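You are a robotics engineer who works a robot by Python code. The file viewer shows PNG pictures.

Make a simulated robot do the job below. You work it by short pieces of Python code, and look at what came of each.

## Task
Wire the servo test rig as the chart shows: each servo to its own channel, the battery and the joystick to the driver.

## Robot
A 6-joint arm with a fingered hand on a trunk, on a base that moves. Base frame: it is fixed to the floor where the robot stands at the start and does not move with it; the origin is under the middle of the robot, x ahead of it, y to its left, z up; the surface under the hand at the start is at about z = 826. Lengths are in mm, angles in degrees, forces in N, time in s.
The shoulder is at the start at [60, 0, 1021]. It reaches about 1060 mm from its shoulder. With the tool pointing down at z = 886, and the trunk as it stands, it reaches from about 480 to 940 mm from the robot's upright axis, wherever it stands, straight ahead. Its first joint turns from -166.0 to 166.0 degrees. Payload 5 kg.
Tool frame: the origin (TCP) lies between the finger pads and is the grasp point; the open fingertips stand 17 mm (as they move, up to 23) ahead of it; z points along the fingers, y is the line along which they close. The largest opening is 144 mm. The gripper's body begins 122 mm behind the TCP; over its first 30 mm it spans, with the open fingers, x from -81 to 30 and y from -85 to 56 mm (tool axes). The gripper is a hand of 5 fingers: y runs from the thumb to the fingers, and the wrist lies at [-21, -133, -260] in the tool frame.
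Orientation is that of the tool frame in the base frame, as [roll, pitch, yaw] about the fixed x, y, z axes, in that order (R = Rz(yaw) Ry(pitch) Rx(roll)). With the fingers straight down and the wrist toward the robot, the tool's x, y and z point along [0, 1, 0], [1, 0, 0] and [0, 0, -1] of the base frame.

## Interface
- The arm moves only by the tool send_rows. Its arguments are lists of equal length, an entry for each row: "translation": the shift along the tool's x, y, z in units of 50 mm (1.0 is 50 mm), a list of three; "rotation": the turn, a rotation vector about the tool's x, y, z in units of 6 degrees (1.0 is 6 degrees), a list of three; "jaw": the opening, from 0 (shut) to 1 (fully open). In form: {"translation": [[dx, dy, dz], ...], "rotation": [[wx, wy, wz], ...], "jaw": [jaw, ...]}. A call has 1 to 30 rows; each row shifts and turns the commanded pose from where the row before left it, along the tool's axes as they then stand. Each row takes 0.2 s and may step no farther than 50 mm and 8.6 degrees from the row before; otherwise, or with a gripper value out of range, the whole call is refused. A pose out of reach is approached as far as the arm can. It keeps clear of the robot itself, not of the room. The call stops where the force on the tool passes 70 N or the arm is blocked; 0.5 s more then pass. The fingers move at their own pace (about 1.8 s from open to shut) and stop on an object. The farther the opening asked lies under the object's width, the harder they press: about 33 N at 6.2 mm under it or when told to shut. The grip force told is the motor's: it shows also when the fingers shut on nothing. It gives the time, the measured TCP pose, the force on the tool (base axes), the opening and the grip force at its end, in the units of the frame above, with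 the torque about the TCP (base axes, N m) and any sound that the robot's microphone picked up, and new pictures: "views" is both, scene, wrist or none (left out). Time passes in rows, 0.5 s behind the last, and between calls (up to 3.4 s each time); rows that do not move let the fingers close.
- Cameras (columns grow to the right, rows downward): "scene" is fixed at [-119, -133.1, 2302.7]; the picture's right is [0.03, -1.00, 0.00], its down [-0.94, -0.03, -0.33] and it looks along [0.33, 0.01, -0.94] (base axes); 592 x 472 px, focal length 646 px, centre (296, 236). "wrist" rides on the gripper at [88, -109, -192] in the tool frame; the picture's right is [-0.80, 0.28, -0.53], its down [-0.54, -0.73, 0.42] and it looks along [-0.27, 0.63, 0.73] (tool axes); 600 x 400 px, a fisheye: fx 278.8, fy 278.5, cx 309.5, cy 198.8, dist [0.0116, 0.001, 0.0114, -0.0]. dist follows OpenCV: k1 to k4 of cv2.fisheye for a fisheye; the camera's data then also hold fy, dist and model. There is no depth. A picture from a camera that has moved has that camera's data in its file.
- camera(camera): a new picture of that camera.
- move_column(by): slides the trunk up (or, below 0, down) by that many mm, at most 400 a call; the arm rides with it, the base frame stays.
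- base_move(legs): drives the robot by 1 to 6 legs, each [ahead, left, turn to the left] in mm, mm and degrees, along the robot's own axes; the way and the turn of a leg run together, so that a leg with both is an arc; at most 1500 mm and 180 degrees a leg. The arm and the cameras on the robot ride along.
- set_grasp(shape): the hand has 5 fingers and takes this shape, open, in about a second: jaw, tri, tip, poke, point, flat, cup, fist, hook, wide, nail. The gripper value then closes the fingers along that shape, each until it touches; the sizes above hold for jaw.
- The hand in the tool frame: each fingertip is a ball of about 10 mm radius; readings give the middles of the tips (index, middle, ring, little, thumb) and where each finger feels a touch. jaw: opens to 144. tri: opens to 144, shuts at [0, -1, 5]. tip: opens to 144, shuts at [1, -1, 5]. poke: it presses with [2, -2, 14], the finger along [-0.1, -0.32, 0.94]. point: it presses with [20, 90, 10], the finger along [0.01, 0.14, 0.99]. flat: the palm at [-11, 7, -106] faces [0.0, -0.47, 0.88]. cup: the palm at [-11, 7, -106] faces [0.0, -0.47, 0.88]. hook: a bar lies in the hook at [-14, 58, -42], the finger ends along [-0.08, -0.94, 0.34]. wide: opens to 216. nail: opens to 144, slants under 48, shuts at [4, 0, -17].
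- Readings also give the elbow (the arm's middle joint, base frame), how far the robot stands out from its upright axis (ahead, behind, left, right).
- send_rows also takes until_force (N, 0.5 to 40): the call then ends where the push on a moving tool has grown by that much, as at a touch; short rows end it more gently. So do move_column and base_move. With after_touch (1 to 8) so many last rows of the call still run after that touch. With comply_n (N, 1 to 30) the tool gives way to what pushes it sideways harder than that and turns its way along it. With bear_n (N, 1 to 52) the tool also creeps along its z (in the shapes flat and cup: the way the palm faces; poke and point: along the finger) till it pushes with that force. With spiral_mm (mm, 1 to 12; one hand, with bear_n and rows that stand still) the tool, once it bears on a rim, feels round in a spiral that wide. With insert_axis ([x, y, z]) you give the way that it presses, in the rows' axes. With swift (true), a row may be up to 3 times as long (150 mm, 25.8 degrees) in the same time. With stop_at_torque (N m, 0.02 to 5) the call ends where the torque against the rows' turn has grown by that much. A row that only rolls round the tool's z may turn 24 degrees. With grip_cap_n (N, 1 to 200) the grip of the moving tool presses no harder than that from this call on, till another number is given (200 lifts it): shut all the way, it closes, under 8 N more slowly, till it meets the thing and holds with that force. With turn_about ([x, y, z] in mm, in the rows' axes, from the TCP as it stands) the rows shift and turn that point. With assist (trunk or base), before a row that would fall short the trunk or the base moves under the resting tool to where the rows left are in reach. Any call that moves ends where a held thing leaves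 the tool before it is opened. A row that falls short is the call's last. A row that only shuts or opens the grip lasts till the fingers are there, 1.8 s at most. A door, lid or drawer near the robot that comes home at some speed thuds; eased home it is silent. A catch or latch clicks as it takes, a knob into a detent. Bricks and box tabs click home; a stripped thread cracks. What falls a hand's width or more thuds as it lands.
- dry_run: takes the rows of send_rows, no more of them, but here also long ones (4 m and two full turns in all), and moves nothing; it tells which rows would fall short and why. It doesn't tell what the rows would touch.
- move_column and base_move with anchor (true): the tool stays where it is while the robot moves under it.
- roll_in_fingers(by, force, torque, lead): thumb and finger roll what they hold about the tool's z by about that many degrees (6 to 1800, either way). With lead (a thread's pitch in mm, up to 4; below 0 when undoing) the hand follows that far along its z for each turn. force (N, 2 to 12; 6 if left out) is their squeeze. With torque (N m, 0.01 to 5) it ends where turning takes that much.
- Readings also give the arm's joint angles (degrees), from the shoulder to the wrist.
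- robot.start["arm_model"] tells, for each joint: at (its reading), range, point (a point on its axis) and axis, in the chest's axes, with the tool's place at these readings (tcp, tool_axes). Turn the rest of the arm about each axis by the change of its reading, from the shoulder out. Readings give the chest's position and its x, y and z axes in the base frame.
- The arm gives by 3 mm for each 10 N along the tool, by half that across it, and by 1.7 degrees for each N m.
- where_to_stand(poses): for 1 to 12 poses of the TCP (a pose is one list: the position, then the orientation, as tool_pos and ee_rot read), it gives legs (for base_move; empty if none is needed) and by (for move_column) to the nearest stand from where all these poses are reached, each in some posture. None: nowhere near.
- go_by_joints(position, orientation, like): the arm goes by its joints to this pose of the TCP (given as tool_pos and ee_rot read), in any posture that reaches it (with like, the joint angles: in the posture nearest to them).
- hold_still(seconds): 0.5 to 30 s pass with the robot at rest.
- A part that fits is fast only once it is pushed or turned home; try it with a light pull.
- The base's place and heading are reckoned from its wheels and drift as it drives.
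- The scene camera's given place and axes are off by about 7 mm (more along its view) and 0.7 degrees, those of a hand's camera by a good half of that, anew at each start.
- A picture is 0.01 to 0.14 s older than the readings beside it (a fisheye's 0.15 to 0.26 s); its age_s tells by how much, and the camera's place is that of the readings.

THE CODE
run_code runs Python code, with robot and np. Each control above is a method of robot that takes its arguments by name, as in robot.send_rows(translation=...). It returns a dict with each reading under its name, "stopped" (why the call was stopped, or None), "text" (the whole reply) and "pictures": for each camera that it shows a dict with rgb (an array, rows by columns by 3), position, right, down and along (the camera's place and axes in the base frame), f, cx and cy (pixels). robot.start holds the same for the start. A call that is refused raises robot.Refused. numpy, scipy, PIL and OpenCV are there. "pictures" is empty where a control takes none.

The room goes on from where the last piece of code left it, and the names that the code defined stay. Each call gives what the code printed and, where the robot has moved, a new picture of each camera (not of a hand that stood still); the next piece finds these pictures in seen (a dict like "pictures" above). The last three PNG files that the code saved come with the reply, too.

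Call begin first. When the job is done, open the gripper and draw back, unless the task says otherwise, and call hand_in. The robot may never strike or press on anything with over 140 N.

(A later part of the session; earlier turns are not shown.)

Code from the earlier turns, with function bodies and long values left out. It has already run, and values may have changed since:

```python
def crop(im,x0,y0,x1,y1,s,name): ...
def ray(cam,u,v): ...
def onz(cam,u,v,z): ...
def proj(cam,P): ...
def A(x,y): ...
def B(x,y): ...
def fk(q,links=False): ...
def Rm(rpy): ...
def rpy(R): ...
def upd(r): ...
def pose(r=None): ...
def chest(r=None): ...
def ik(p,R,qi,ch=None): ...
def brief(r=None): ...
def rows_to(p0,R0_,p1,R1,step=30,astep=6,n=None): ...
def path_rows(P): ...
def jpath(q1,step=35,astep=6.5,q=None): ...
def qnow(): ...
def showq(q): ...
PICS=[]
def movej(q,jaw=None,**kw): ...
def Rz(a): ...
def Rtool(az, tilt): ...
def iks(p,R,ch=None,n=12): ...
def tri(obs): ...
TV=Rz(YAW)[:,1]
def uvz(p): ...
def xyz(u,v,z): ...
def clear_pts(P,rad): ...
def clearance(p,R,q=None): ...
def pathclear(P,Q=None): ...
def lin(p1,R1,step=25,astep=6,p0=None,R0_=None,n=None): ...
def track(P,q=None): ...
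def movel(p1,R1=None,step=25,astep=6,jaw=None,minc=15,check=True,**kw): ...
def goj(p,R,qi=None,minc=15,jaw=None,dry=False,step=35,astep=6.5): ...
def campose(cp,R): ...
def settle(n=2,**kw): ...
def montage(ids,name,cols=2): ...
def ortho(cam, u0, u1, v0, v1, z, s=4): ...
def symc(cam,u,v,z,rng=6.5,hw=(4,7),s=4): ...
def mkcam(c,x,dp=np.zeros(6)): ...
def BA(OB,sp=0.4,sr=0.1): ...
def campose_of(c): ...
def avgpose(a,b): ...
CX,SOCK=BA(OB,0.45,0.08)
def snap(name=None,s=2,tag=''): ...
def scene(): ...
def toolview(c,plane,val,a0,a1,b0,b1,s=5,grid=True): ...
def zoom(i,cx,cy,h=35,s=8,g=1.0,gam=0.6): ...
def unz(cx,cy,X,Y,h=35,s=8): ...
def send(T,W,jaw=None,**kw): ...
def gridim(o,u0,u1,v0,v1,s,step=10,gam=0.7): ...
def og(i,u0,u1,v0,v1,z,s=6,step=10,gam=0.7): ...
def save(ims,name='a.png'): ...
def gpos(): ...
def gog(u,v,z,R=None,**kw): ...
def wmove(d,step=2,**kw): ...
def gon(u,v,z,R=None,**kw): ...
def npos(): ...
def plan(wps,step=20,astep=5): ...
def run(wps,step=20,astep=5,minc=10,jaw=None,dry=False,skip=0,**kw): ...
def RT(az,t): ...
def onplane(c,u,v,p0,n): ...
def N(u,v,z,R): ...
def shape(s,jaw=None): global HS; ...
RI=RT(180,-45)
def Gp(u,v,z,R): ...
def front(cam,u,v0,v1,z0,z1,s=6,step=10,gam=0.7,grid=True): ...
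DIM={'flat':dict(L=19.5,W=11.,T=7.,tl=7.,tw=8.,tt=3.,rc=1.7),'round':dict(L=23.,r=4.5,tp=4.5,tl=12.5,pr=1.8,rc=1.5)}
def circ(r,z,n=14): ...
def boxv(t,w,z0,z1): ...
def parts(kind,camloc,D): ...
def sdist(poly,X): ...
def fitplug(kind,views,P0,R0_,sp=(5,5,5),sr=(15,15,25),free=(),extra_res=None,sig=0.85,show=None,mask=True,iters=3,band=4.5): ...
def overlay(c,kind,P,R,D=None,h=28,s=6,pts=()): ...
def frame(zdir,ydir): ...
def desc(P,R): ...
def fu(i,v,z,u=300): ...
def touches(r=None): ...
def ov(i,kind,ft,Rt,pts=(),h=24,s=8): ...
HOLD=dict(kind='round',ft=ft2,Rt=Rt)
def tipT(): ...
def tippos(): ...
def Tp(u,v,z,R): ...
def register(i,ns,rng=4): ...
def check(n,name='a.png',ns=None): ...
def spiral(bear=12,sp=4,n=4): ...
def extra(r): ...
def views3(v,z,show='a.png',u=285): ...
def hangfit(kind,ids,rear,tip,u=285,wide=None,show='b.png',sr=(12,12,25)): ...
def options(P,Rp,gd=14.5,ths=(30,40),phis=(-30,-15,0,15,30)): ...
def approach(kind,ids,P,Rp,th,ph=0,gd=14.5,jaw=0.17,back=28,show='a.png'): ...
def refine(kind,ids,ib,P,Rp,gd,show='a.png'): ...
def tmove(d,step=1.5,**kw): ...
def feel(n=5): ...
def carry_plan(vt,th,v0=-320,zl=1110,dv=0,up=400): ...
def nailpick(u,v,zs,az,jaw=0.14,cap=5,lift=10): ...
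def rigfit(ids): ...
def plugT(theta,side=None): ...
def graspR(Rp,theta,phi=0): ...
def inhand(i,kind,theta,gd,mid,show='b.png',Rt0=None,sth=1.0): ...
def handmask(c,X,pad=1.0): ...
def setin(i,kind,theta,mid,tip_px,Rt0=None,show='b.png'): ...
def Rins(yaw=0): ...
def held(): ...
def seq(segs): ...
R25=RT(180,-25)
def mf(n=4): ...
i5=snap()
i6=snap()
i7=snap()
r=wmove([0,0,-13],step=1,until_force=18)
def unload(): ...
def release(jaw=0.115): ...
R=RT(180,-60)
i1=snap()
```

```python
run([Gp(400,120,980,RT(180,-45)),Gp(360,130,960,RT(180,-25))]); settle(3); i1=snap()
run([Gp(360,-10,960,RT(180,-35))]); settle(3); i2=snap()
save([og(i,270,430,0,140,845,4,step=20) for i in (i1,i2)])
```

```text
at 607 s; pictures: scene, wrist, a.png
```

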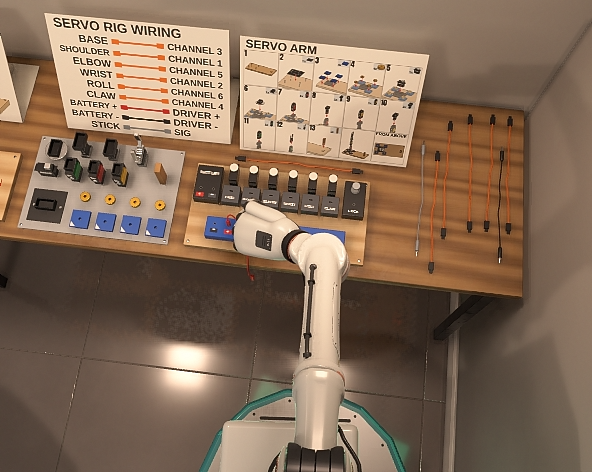

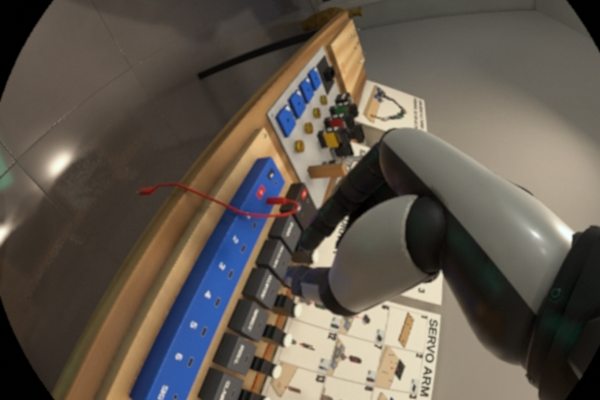

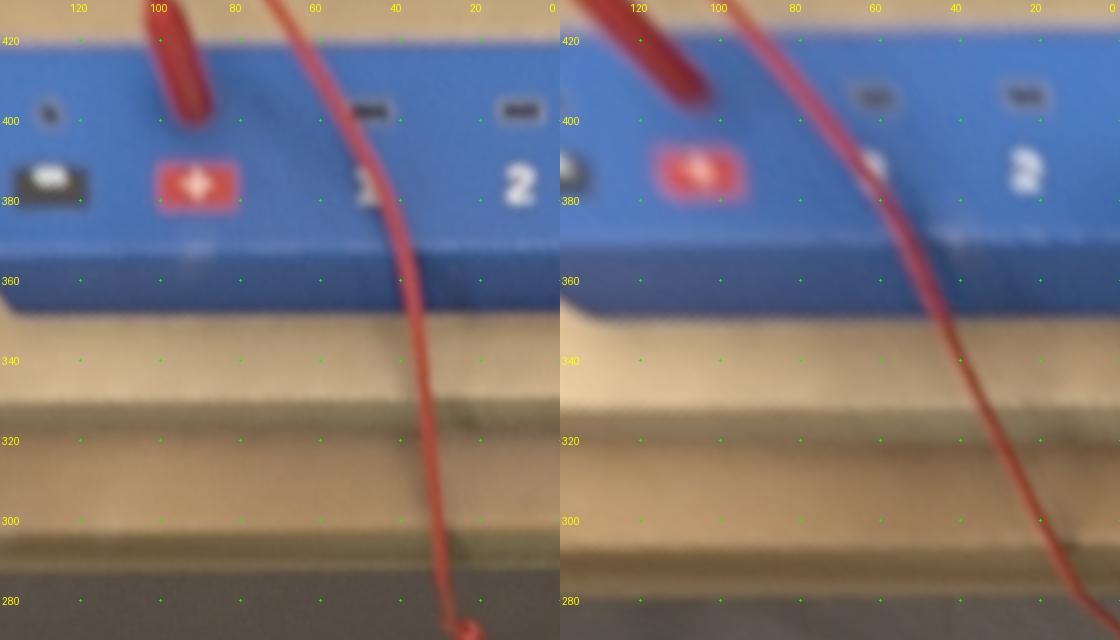

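```python
def sweep(v0,v1,u=316,z=837,jaw=0.24):
    R=RT(180,-20)
    run([Gp(u-12,v0,z+50,R),Gp(u,v0,z+10,R)],jaw=jaw,minc=3); settle(1); run([Gp(u,v0,z,R)],step=2,minc=-5,until_force=4)
    ia=snap(); run([Gp(u,v1,z+1,R)],step=5,minc=-5,until_force=4); ib=snap()
    run([Gp(u-6,v1-np.sign(v1-v0)*10,z+45,R)],step=10,minc=-5); settle(2); ic=snap()
    save([zoom(i,270,240,70,3) for i in (ia,ib,ic)])
sweep(32,108)
```

```text
at 618 s; pictures: scene, wrist, a.png
```

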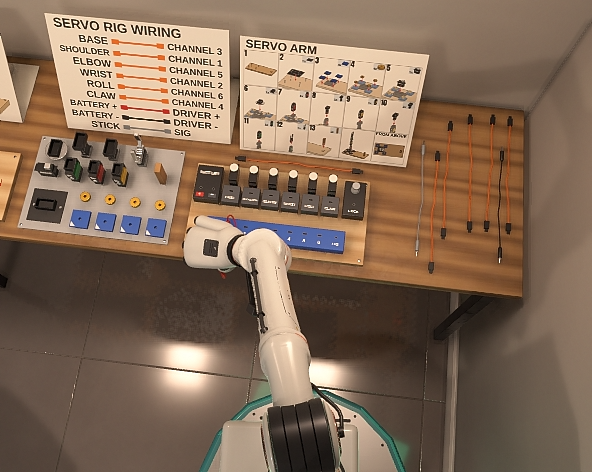

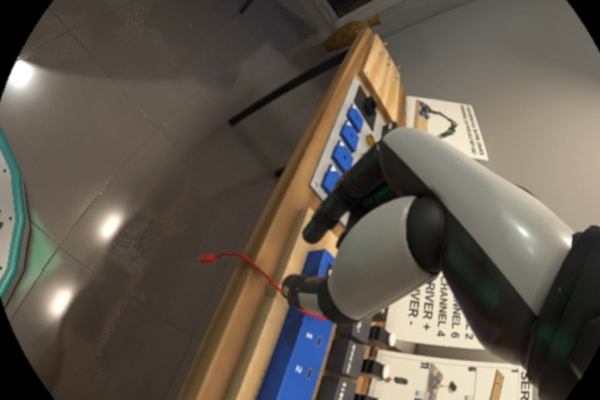

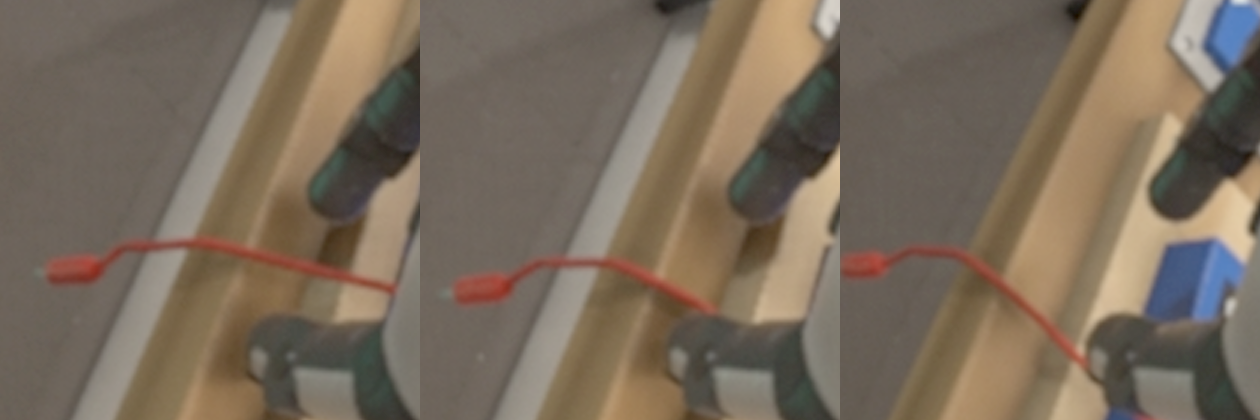

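```python
run([Gp(330,60,980,RT(180,-25)),Gp(380,-330,980,RT(180,-15))],step=35); shape('nail',0.16)
run([N(400,-410,900,RT(180,0))]); settle(3); i1=snap()
save([og(i1,320,400,-440,-360,824,6)])
```

```text
at 629 s; pictures: scene, wrist, a.png
```

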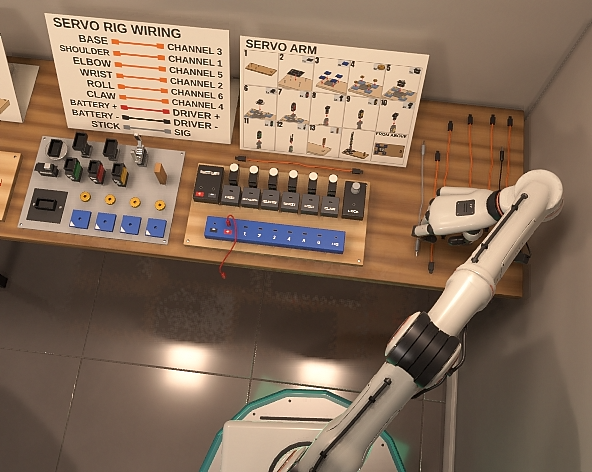

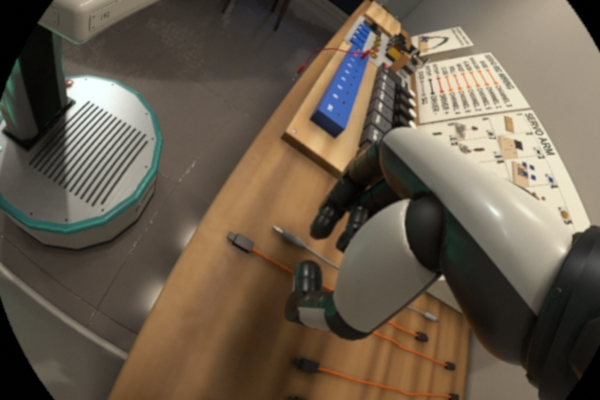

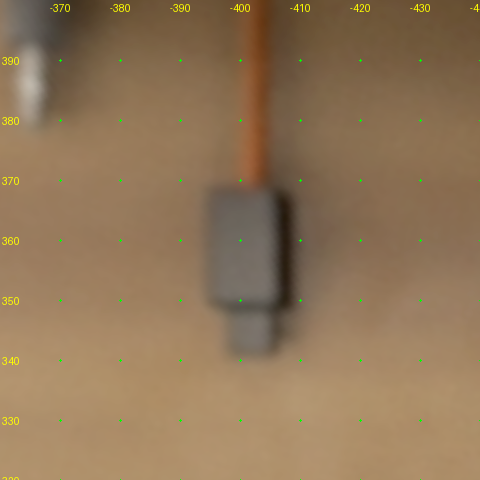

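```python
nailpick(359,-402,820,180,jaw=0.15,lift=6)
```

```text
>> stopped in row 10: force
down [ 358.13 -402.22  832.61]
touch [[4.5, 3.9, -12.7], None, None, None, [2.3, -7.1, -13.3]] w 7.1 g 4.8
at 638 s; pictures: scene, wrist, a.png
```

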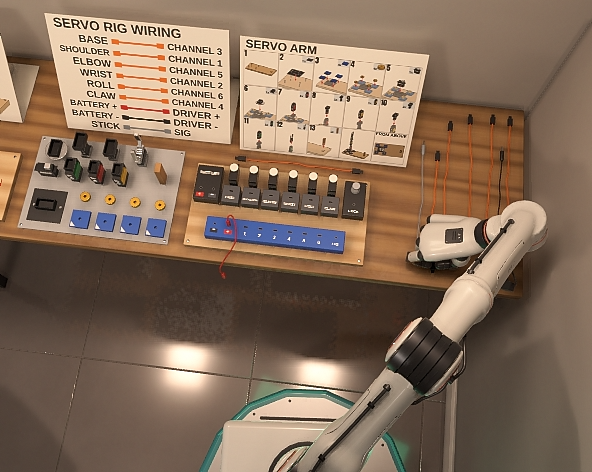

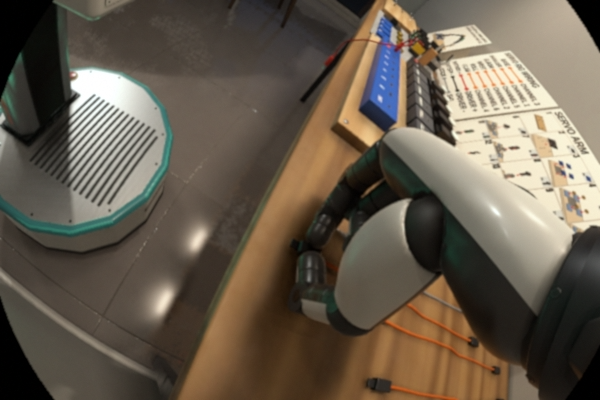

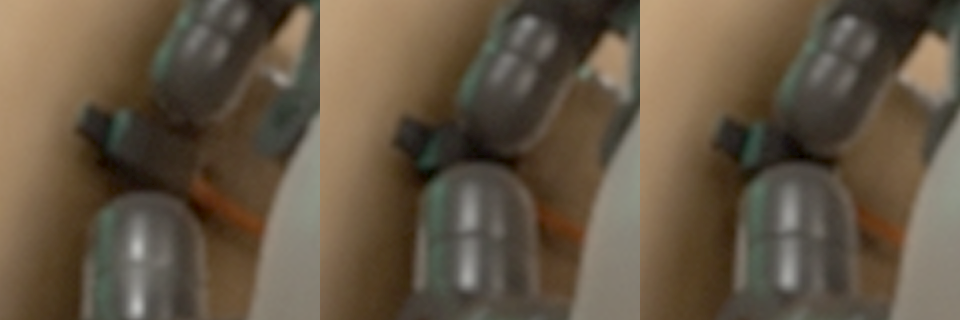

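```python
def hangout(v,pre=()):
    wps=list(pre)+[N(325,v,838,RT(180,0)),N(293,v,835,RT(180,-10)),N(279,v,815,RT(180,-35)),N(279,v,784,RT(180,-58))]
    r=run(wps,step=8,astep=3,minc=1,skip=1); print(touches())
    settle(4,jaw=0.17); ia=snap(); run([N(250,v,790,RT(180,-50))],step=6,minc=1); shape('tip',0.17); return ia
ia=hangout(-392)
V3=views3(-392+0,760)
```

```text
[[5.0, 5.6, -12.8], None, None, None, [3.1, -7.0, -14.2]]
Traceback (most recent call last):
  File "code95", line 7, in <module>
    V3=views3(-392+0,760)
  File "code64", line 5, in views3
    run([w],minc=8); settle(3); ids.append(snap())
    ~~~^^^^^^^^^^^^
  File "code37", line 9, in run
    if E.max()>1 or min(v[0] for v in cl.values())<minc or dq>25: raise RuntimeError(f'run: E {E.max():.1f} dq {dq:.0f} {cl} {Q[E.argmax()]}')
                                                                  ^^^^^^^^^^^^^^^^^^^^^^^^^^^^^^^^^^^^^^^^^^^^^^^^^^^^^^^^^^^^^^^^^^^^^^^^^^^^
RuntimeError: run: E 0.0 dq 4 {'table': (33, 1, 0), 'rwall': (-5, 18, 4), 'bwall': (546, 1, 0), 'chart': (343, 0, 0), 'rig': (215, 12, 0), 'kit': (536, 10, 0)} [ 61.9   29.     0.   123.8  -91.53 -79.74 -11.71]
at 651 s; pictures: scene, wrist
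```

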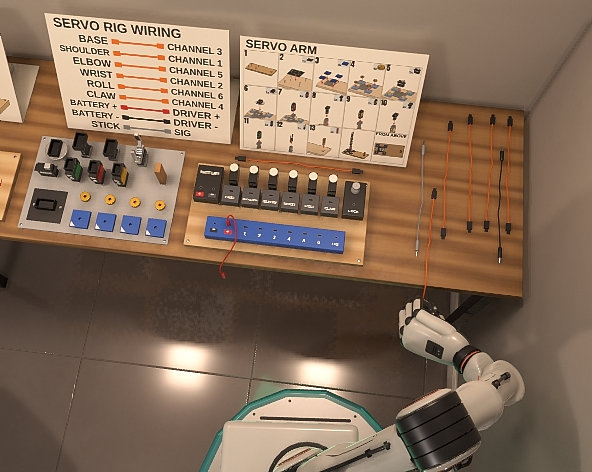

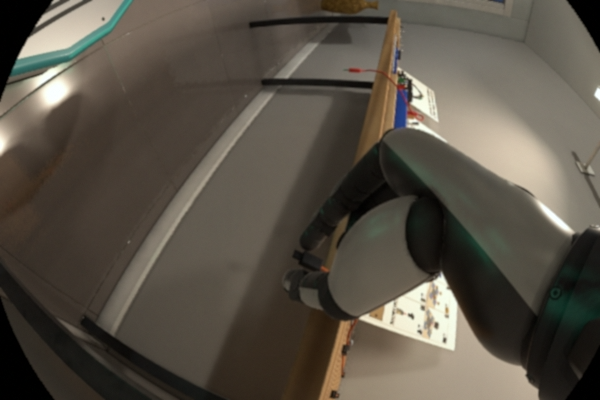

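```python
def views3(v,z,show='a.png',u=282,ub=240):
    ids=[]; vr=max(v-50,-415)
    for w in [Gp(ub,vr,z+62,RI),Gp(ub,vr+65,z+50,RI),Gp(ub+10,vr+135,z+50,RT(180,-28))]:
        run([w],minc=8); settle(3); ids.append(snap())
    save([front(i,u,v-35,v+35,z-40,z+40) for i in ids],show); return ids
wmove([-18,0,8],step=6)
V3=views3(-392,775)
```

```text
at 658 s; pictures: scene, wrist, a.png
```

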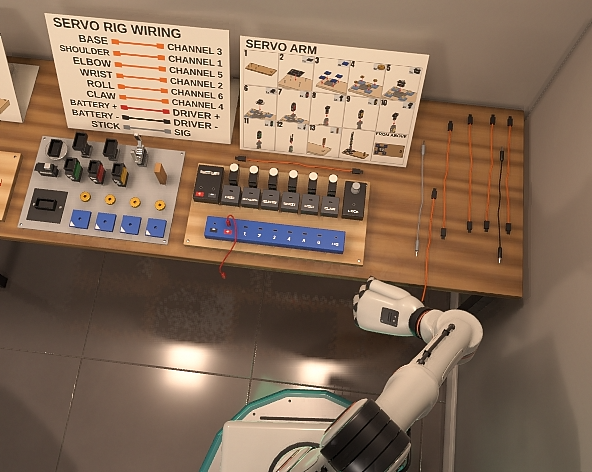

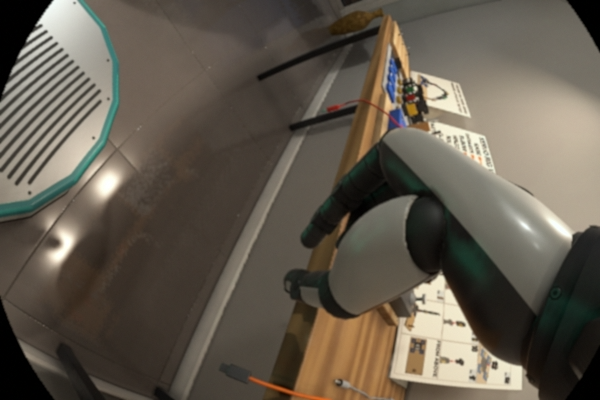

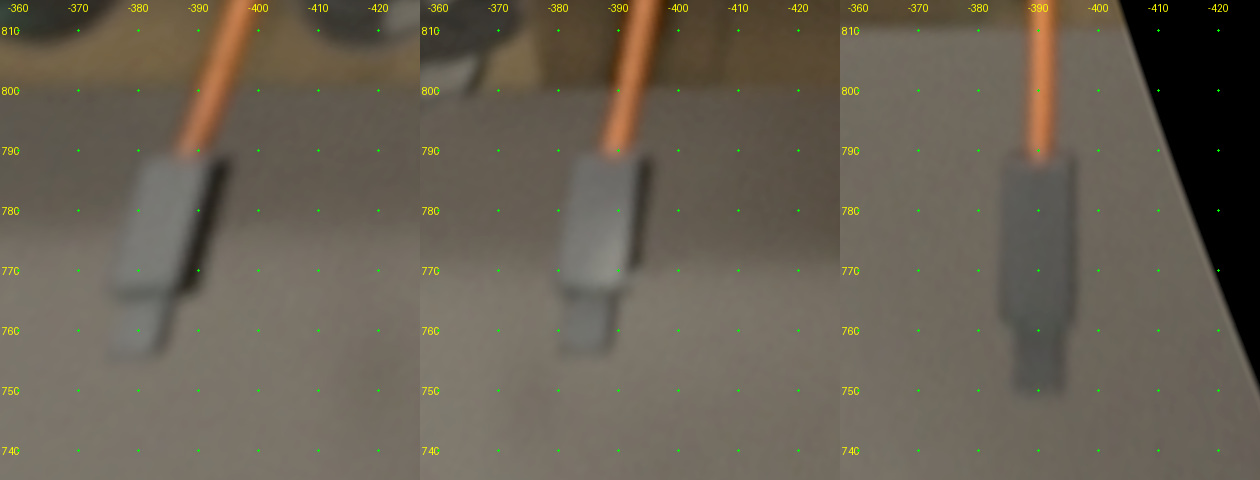

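```python
PH,RH=hangfit('flat',V3,[(-388.5,789),(-389.3,789),(-390,788.5)],[(-380,755.5),(-385,756),(-390.3,749.5)],u=282)
P,Rp,D,e=fitplug('flat',V3,PH,RH,free=('L','W','T','tl','tw','tt'),show='a.png',iters=2); print(desc(P,Rp),{k:round(float(v),2) for k,v in D.items()},e)
```

```text
rear [ 279.71 -389.94  790.21] [0.1, 0.1, 0.2] tip [ 265.38 -390.21  766.27] [0.3, 0.2, 0.4] len 27.898425870378983
front [ 269.14 -390.42  773.72] axis [-0.53 -0.01 -0.85] wide [ 0.09  0.99 -0.06] err 5.8
front [ 270.15 -390.35  773.82] axis [-0.51 -0.01 -0.86] wide [ 0.18  0.98 -0.11] {'L': 18.82, 'W': 11.26, 'T': 5.61, 'tl': 8.93, 'tw': 8.7, 'tt': 0.3, 'rc': 1.7} 5.666000237838383
at 658 s; pictures: b.png, a.png
```

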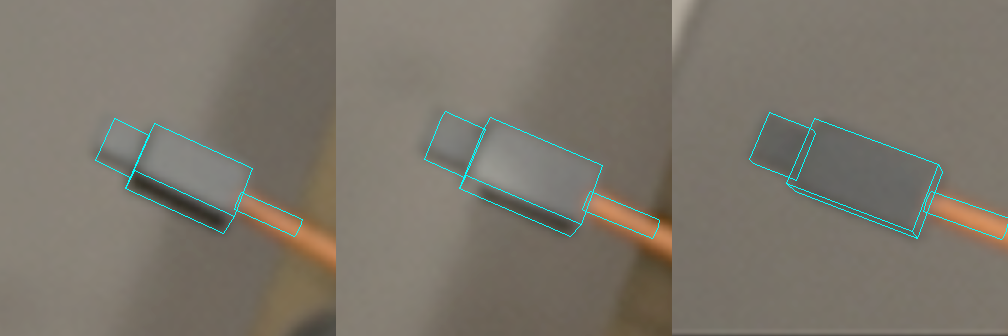

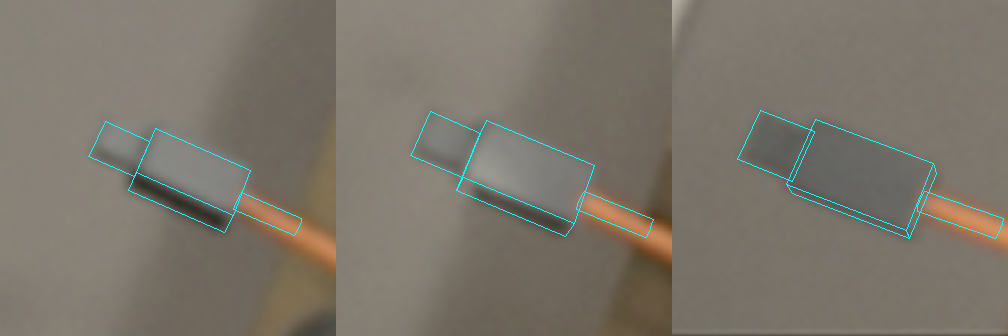

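```python
DIM['flat'].update(L=19.0,W=11.3,T=6.0,tl=8.3,tw=8.2,tt=2.5,rc=1.7)
PH,RH,D,e=fitplug('flat',V3,PH,frame(RH[:,2],TV),sr=(10,10,3),iters=2); print(desc(PH,RH),e)
RH=frame(RH[:,2],TV*0.6+RH[:,1]*0.4)
options(PH,RH,phis=(0,),ths=(35,40,45,50))
PH,RH,ft,Rt,off=approach('flat',V3,PH,RH,42,0,jaw=0.18)
```

```text
front [ 269.91 -390.34  773.76] axis [-0.51 -0.01 -0.86] wide [ 0.16  0.98 -0.1 ] 5.670113621728075
35 0 z [ 0.08  0.02 -1.  ] q [  46.   33.  100. -119.  -86.   61.] e 0 0 (3, 10) (45, 18)
40 0 z [ 0.17  0.02 -0.99] q [  48.   31.  103. -117.  -82.   53.] e 0 0 (7, 10) (46, 18)
45 0 z [ 0.25  0.01 -0.97] q [  49.   29.  107. -115.  -80.   46.] e 0 0 (11, 10) (47, 18)
50 0 z [ 0.34  0.01 -0.94] q [  51.   28.  110. -112.  -78.   38.] e 0 0 (15, 10) (48, 18)
front [ 269.07 -390.31  774.58] axis [-0.6  -0.01 -0.8 ] wide [ 0.11  0.99 -0.1 ] err 9.4
grip point off [ 0.31 -0.19  0.04] axis [ 0.75 -0.11  0.65] wide [0.03 0.99 0.13] err 13.6
at 664 s; pictures: scene, wrist, a.png
```

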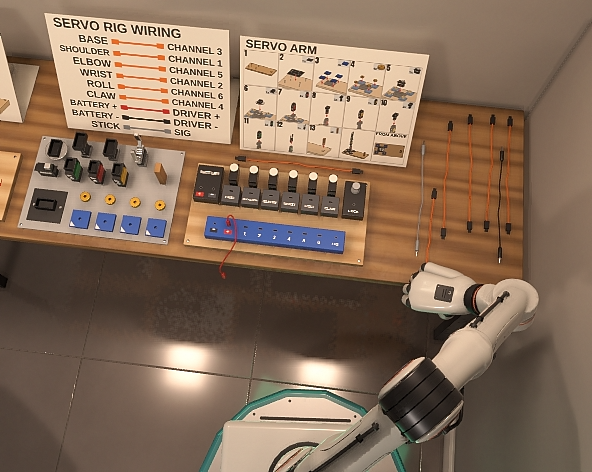

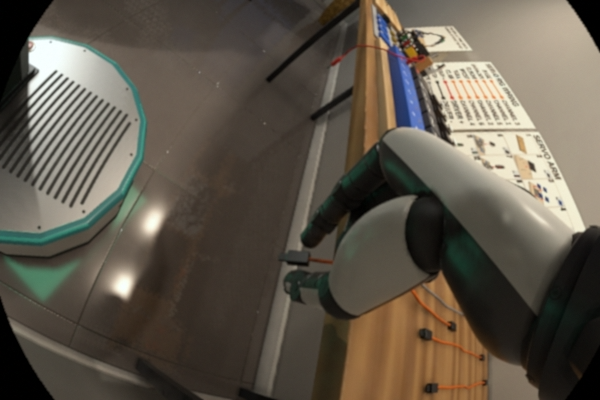

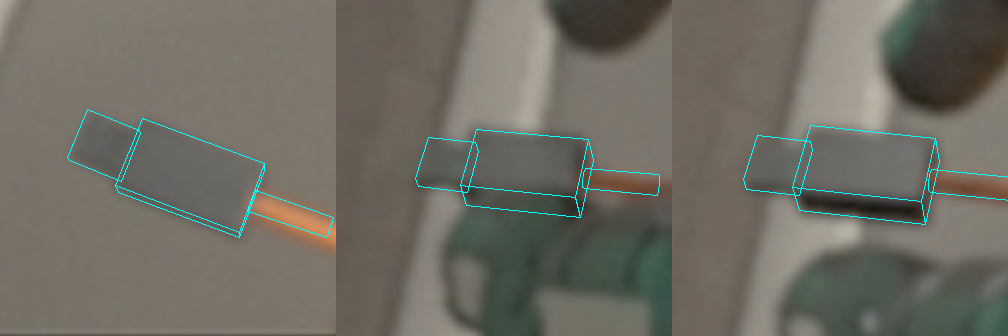

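```python
ib=len(PICS)-1
r=settle(3,jaw=0.0,grip_cap_n=8); tc=feel(3); ic=snap()
r=run([Gp(268,-390,830,RT(180,-25)),Gp(272,-390,880,RT(180,-42))],step=10,minc=3); tc2=feel(2); id_=snap()
save([zoom(i,295,258,22,8) for i in (ib,ic,id_)])
```

```text
touch [ 1.2   4.47  5.8   0.27 -7.17  4.93] tips [  1.6  13.3   5.9   0.2 -15.4   3.8] rel [-0.4  -8.83 -0.1   0.07  8.23  1.13] w 4.9 g 7.8
touch [ 1.2   4.95  5.6   0.   -7.    4.7 ] tips [  1.6  13.3   5.9   0.2 -15.4   3.8] rel [-0.4  -8.35 -0.3  -0.2   8.4   0.9 ] w 4.9 g 8.2
at 671 s; pictures: scene, wrist, a.png
```

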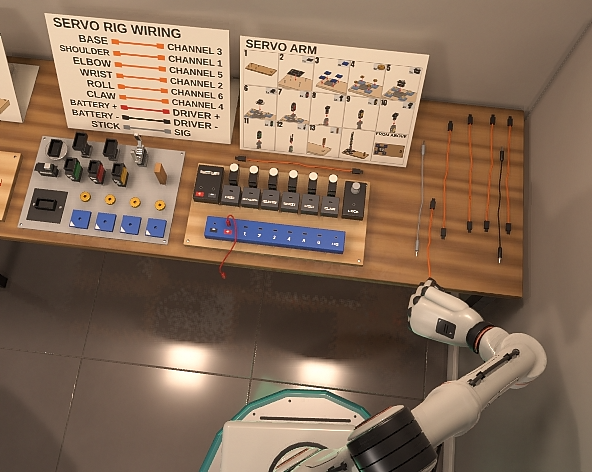

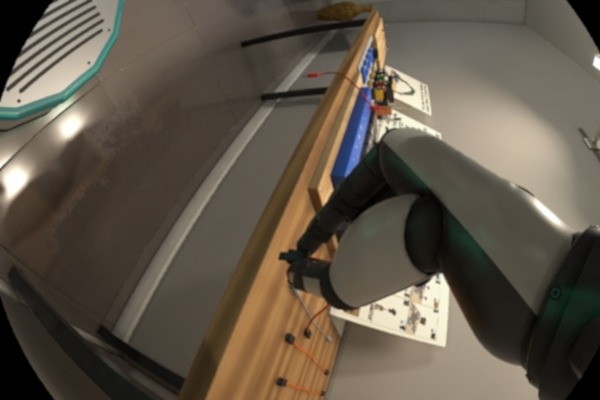

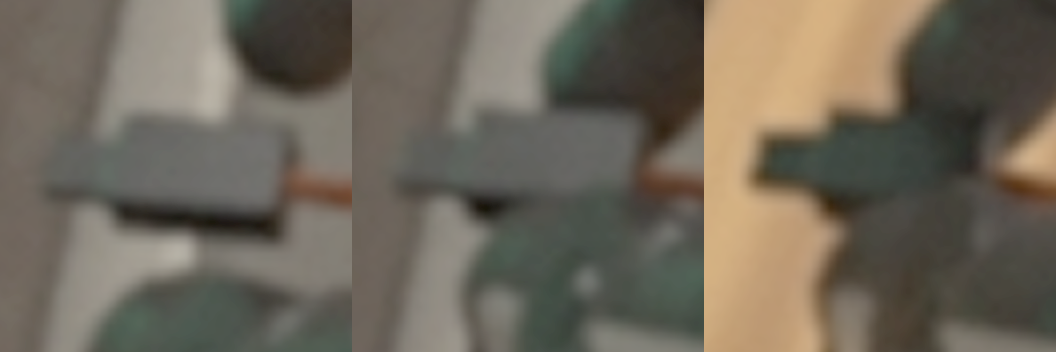

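```python
def midof(*tcs): return np.mean([t[0].mean(0) for t in tcs],0)*[.5,1,.5]+np.array([0.6,0,5.2])*.5
inhand(id_,'flat',43,14.5,midof(tc,tc2),sth=2.0); print(tipT())
ok=seq([([Gp(340,-392,970,RT(180,-35)),Gp(440,-395,1060,RT(180,-28)),Gp(450,-390,1150,R25)],dict(step=20,astep=4))]); print(ok); settle(2); snap('a.png')
```

```text
in hand: front [11.33 -1.13 15.72] theta 44.9 side -2.1 gd 15.0 wide [-0.01  1.    0.07] err 14.6
[17.19 -1.44 21.59]
True
at 677 s; pictures: scene, wrist, b.png, a.png
```

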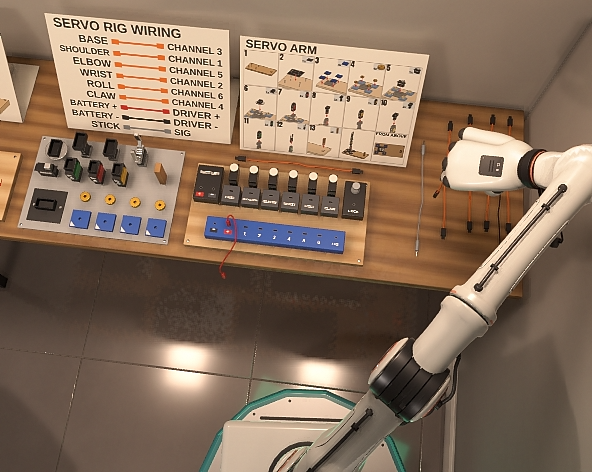

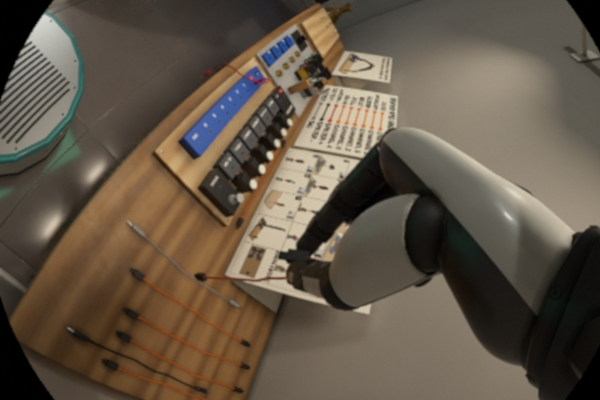

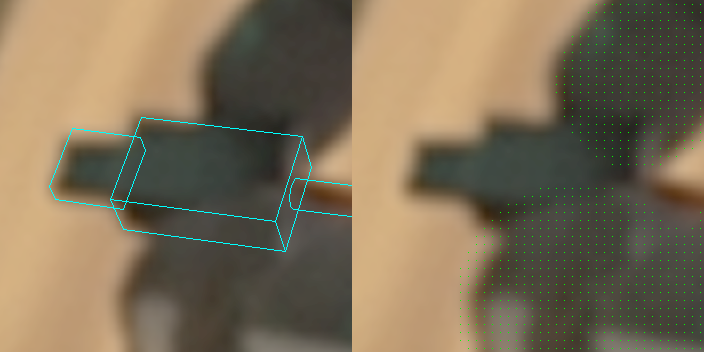

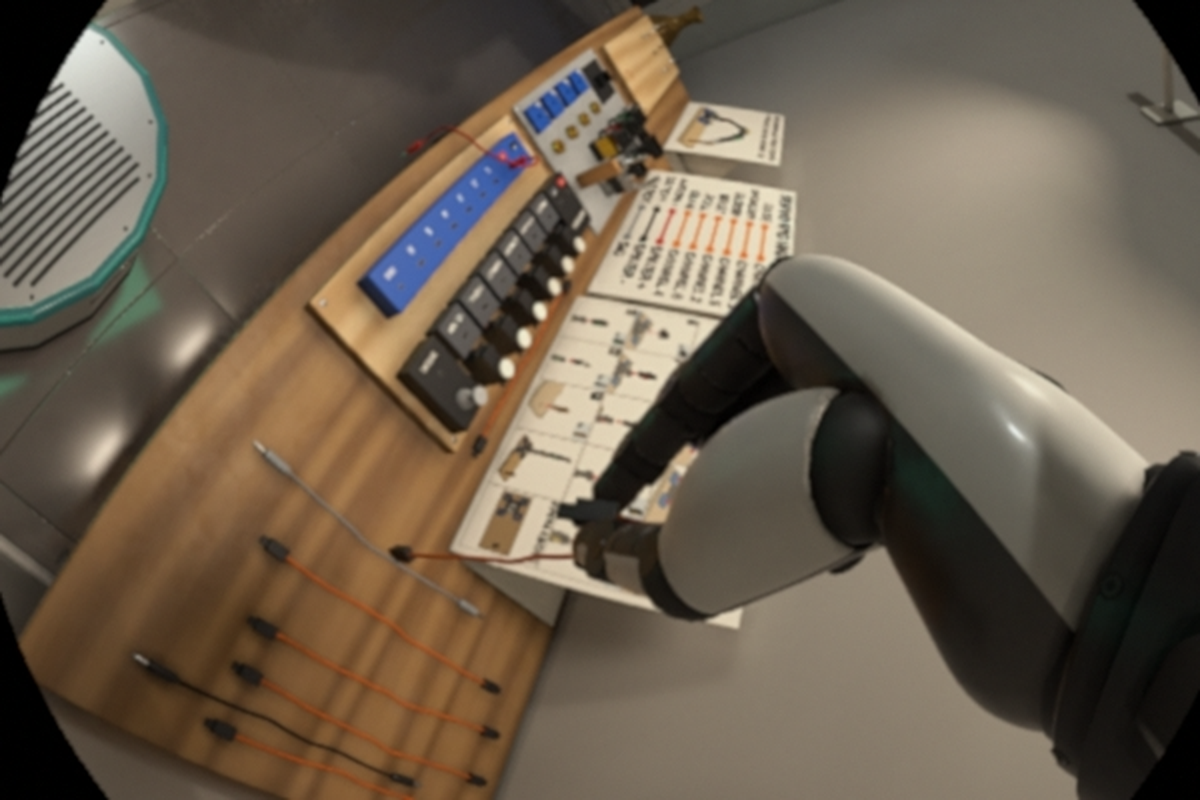

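```python
DIM['flat'].update(tl=7.6)
def carry(n,dv=-15,zc=1170):
    s_=SOCK[n]; vt=s_[1]; Ri=Rins()
    ok=seq([([Gp(390,max(gpos()[1],-330),zc,R25),Gp(330,vt+dv,zc,RT(180,-20))],dict(step=25,astep=4))])
    if ok: ok=seq([([Gp(245,vt+dv,zc-30,RT(180,-15)),Gp(245,vt+dv,925,RT(180,-15)),Gp(345,vt+dv,910,RT(180,-32)),Tp(s_[0],s_[1],s_[2]+18,Ri)],dict(step=22,astep=5))])
    if ok: run([Tp(s_[0],s_[1],s_[2]+4,Ri)],step=5,minc=0); settle(3); i=check(n); print(touches()); return i
i3=carry('1')
```

```text
tip-socket [ 0.6  -0.7   5.02] [('D-', 0.1, -0.4, 0.86), ('1', -3.1, 1.6, 0.58), ('2', -1.2, 3.4, 0.81), ('3', -0.9, -0.9, 0.94), ('4', -1.1, -1.0, 0.86)]
[[1.0, 4.8, 5.4], None, None, None, [-0.1, -7.2, 4.8]]
at 691 s; pictures: scene, wrist, a.png
```

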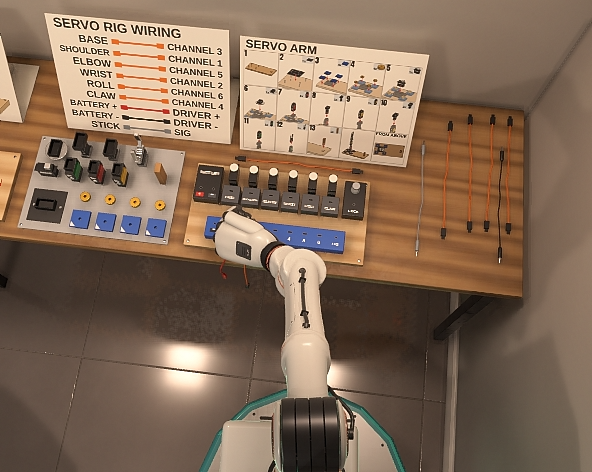

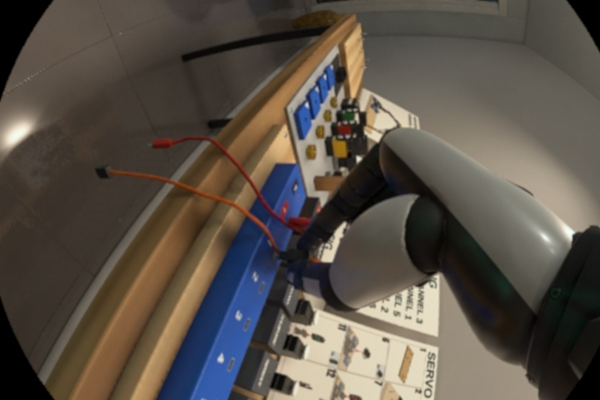

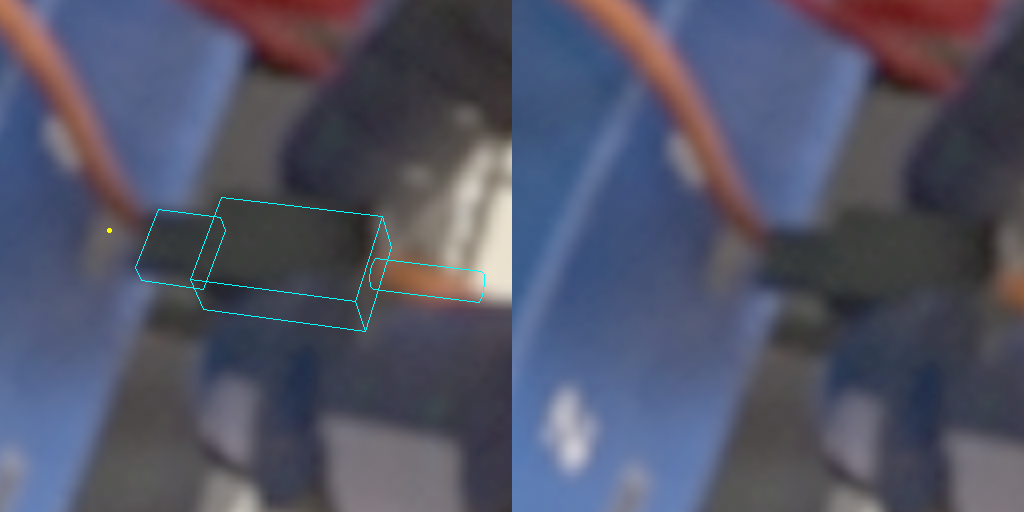

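```python
s_=SOCK['1']; Ri=Rins()
run([Tp(s_[0],s_[1],s_[2]+2,Ri),Tp(s_[0]-4,s_[1]+6,s_[2]+2,Ri),Tp(s_[0]-14,s_[1]+11,s_[2]+2,Ri),Tp(s_[0]-6,s_[1]+2,s_[2]+2.5,Ri),Tp(s_[0]-0.5,s_[1],s_[2]+2.5,Ri)],step=2,minc=-10,until_force=3); settle(3); i3=check('1'); print(touches())
```

```text
tip-socket [-0.11  1.22  0.75] [('D-', -3.9, -2.9, 0.83), ('D+', 3.6, 1.4, 0.83), ('2', -2.6, 3.3, 0.55), ('3', -3.3, -0.7, 0.92), ('4', -3.5, -0.4, 0.83)]
[[0.5, 5.4, 4.6], None, None, None, [0.4, -7.2, 4.5]]
at 701 s; pictures: scene, wrist, a.png
```

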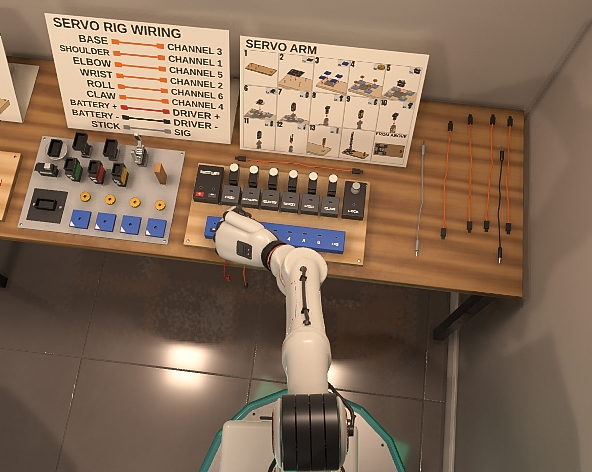

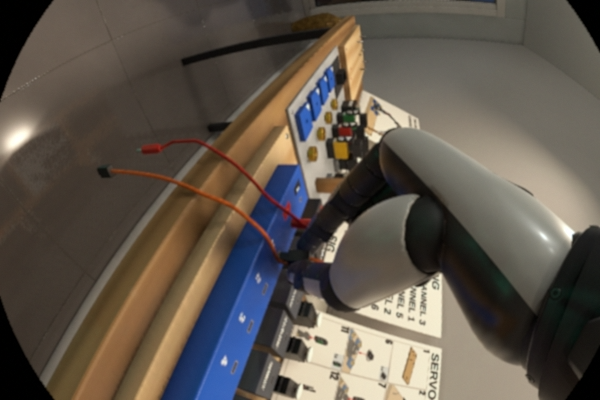

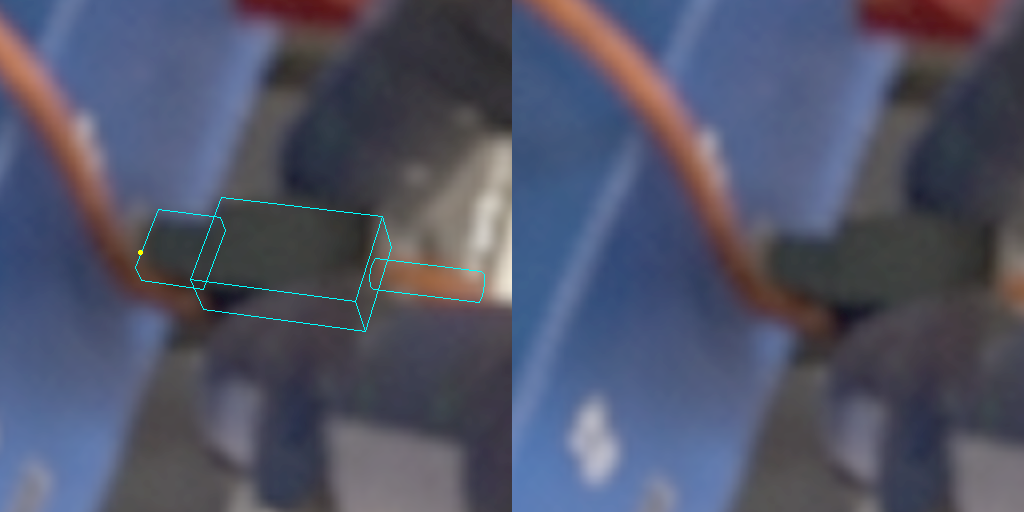

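```python
def relay(n,dv=-55):
    s_=SOCK[n]; vt=s_[1]; Ri=Rins()
    ok=seq([([Gp(300,vt-10,945,RT(180,-30)),Gp(255,vt+dv,935,RT(180,-20)),Gp(250,vt+dv,915,RT(180,-20)),Gp(350,vt+dv,905,RT(180,-35)),Tp(s_[0]+5,s_[1]+dv*0.8,s_[2]+12,Ri),Tp(s_[0],s_[1],s_[2]+10,Ri)],dict(step=14,astep=4))])
    if ok: run([Tp(s_[0],s_[1],s_[2]+4,Ri)],step=5,minc=0); settle(3); i=check(n); print(touches()); return i
wmove([0,0,20],step=6); i3=relay('1')
```

```text
tip-socket [0.93 0.31 3.5 ] [('D-', 0.2, 2.3, 0.57), ('1', 0.2, 2.4, 0.66), ('2', -0.3, -0.2, 0.77), ('3', -0.8, -0.2, 0.92), ('4', -0.8, -0.3, 0.81)]
[[1.3, 5.1, 4.0], None, None, None, [-0.3, -7.4, 5.6]]
at 712 s; pictures: scene, wrist, a.png
```

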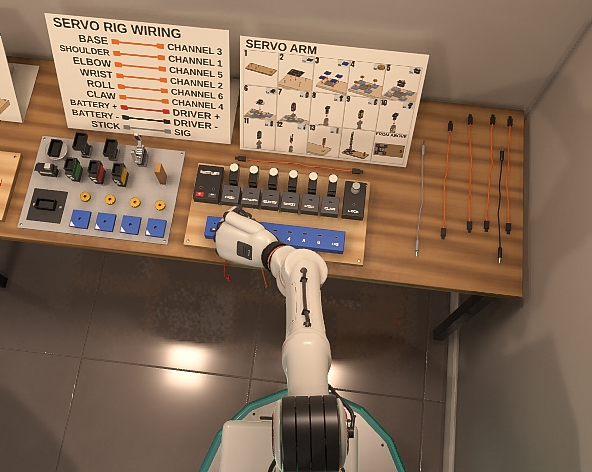

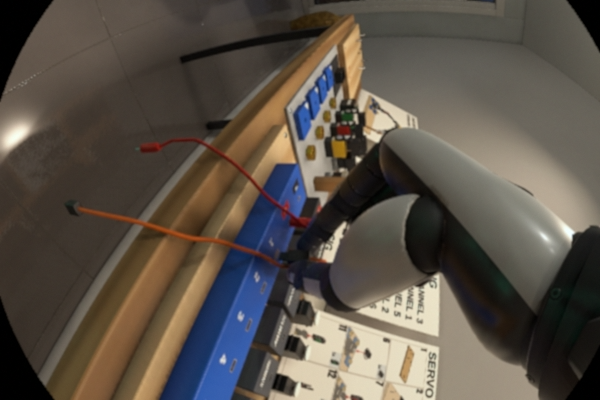

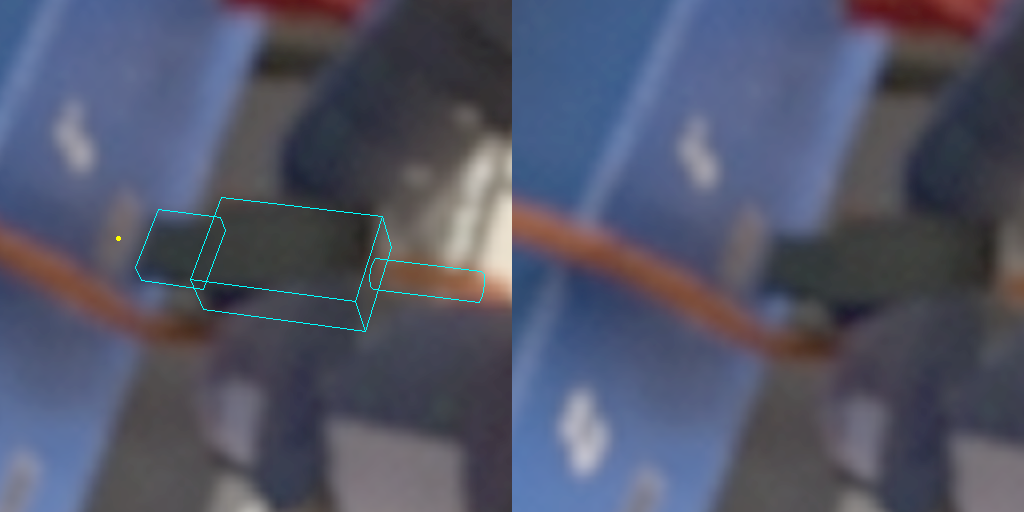

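```python
s_=SOCK['1']
run([Tp(s_[0]-26,s_[1]-8,s_[2]+6,Ri)],step=5,minc=-10); settle(2); i4=snap()
run([Tp(s_[0]-1,s_[1],s_[2]+4,Ri)],step=5,minc=-10); settle(2); i5=snap()
save([np.vstack([ov(i,'flat',HOLD['ft'],HOLD['Rt'],h=16,s=12),zoom(i,*np.round(proj(PICS[i],PICS[i]['pose'][0]+PICS[i]['pose'][1]@(HOLD['ft']+HOLD['Rt']@[0,0,-6]))).astype(int),16,12)]) for i in (id_,i4,i5)])
```

```text
at 717 s; pictures: scene, wrist, a.png
```

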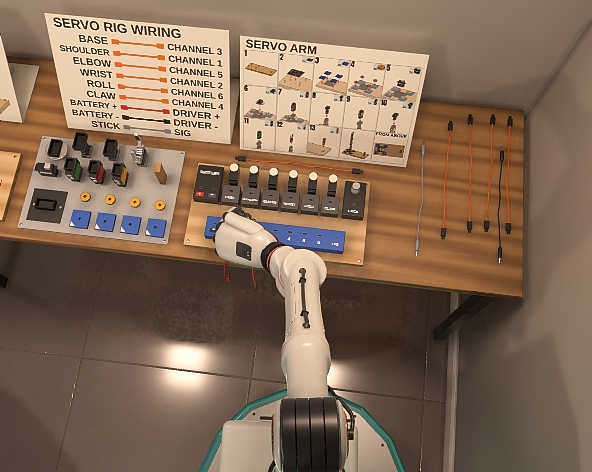

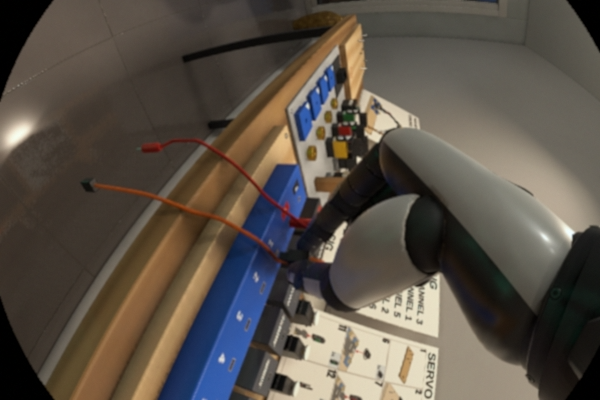

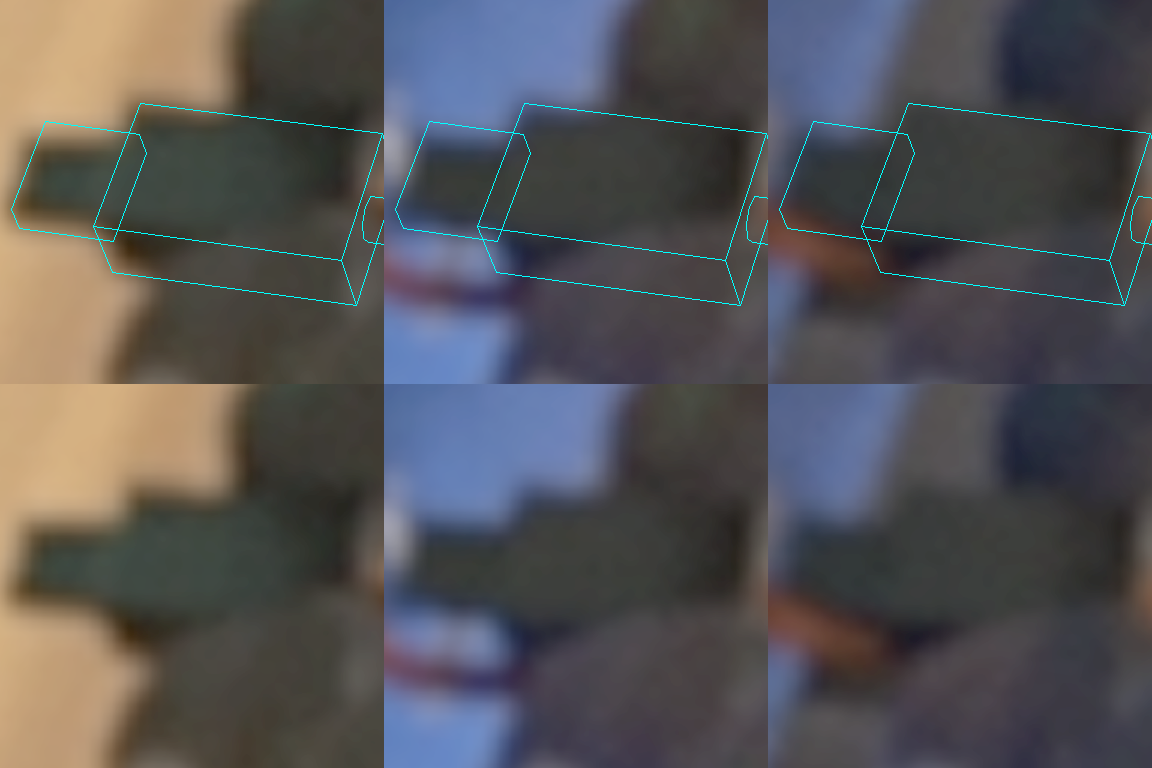

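```python
HOLD['ft']=HOLD['ft']+[0,-0.4,0]
wmove([0,0,20],step=6); i3=relay('1',-80)
```

```text
tip-socket [0.95 0.16 2.7 ] [('D-', -0.4, -0.1, 0.67), ('1', 0.7, -2.4, 0.61), ('2', -0.7, -0.3, 0.89), ('3', -0.7, -0.1, 0.97), ('4', -0.7, -0.1, 0.96)]
[[0.7, 5.6, 4.7], None, None, None, [-0.6, -7.5, 4.8]]
at 729 s; pictures: scene, wrist, a.png
```

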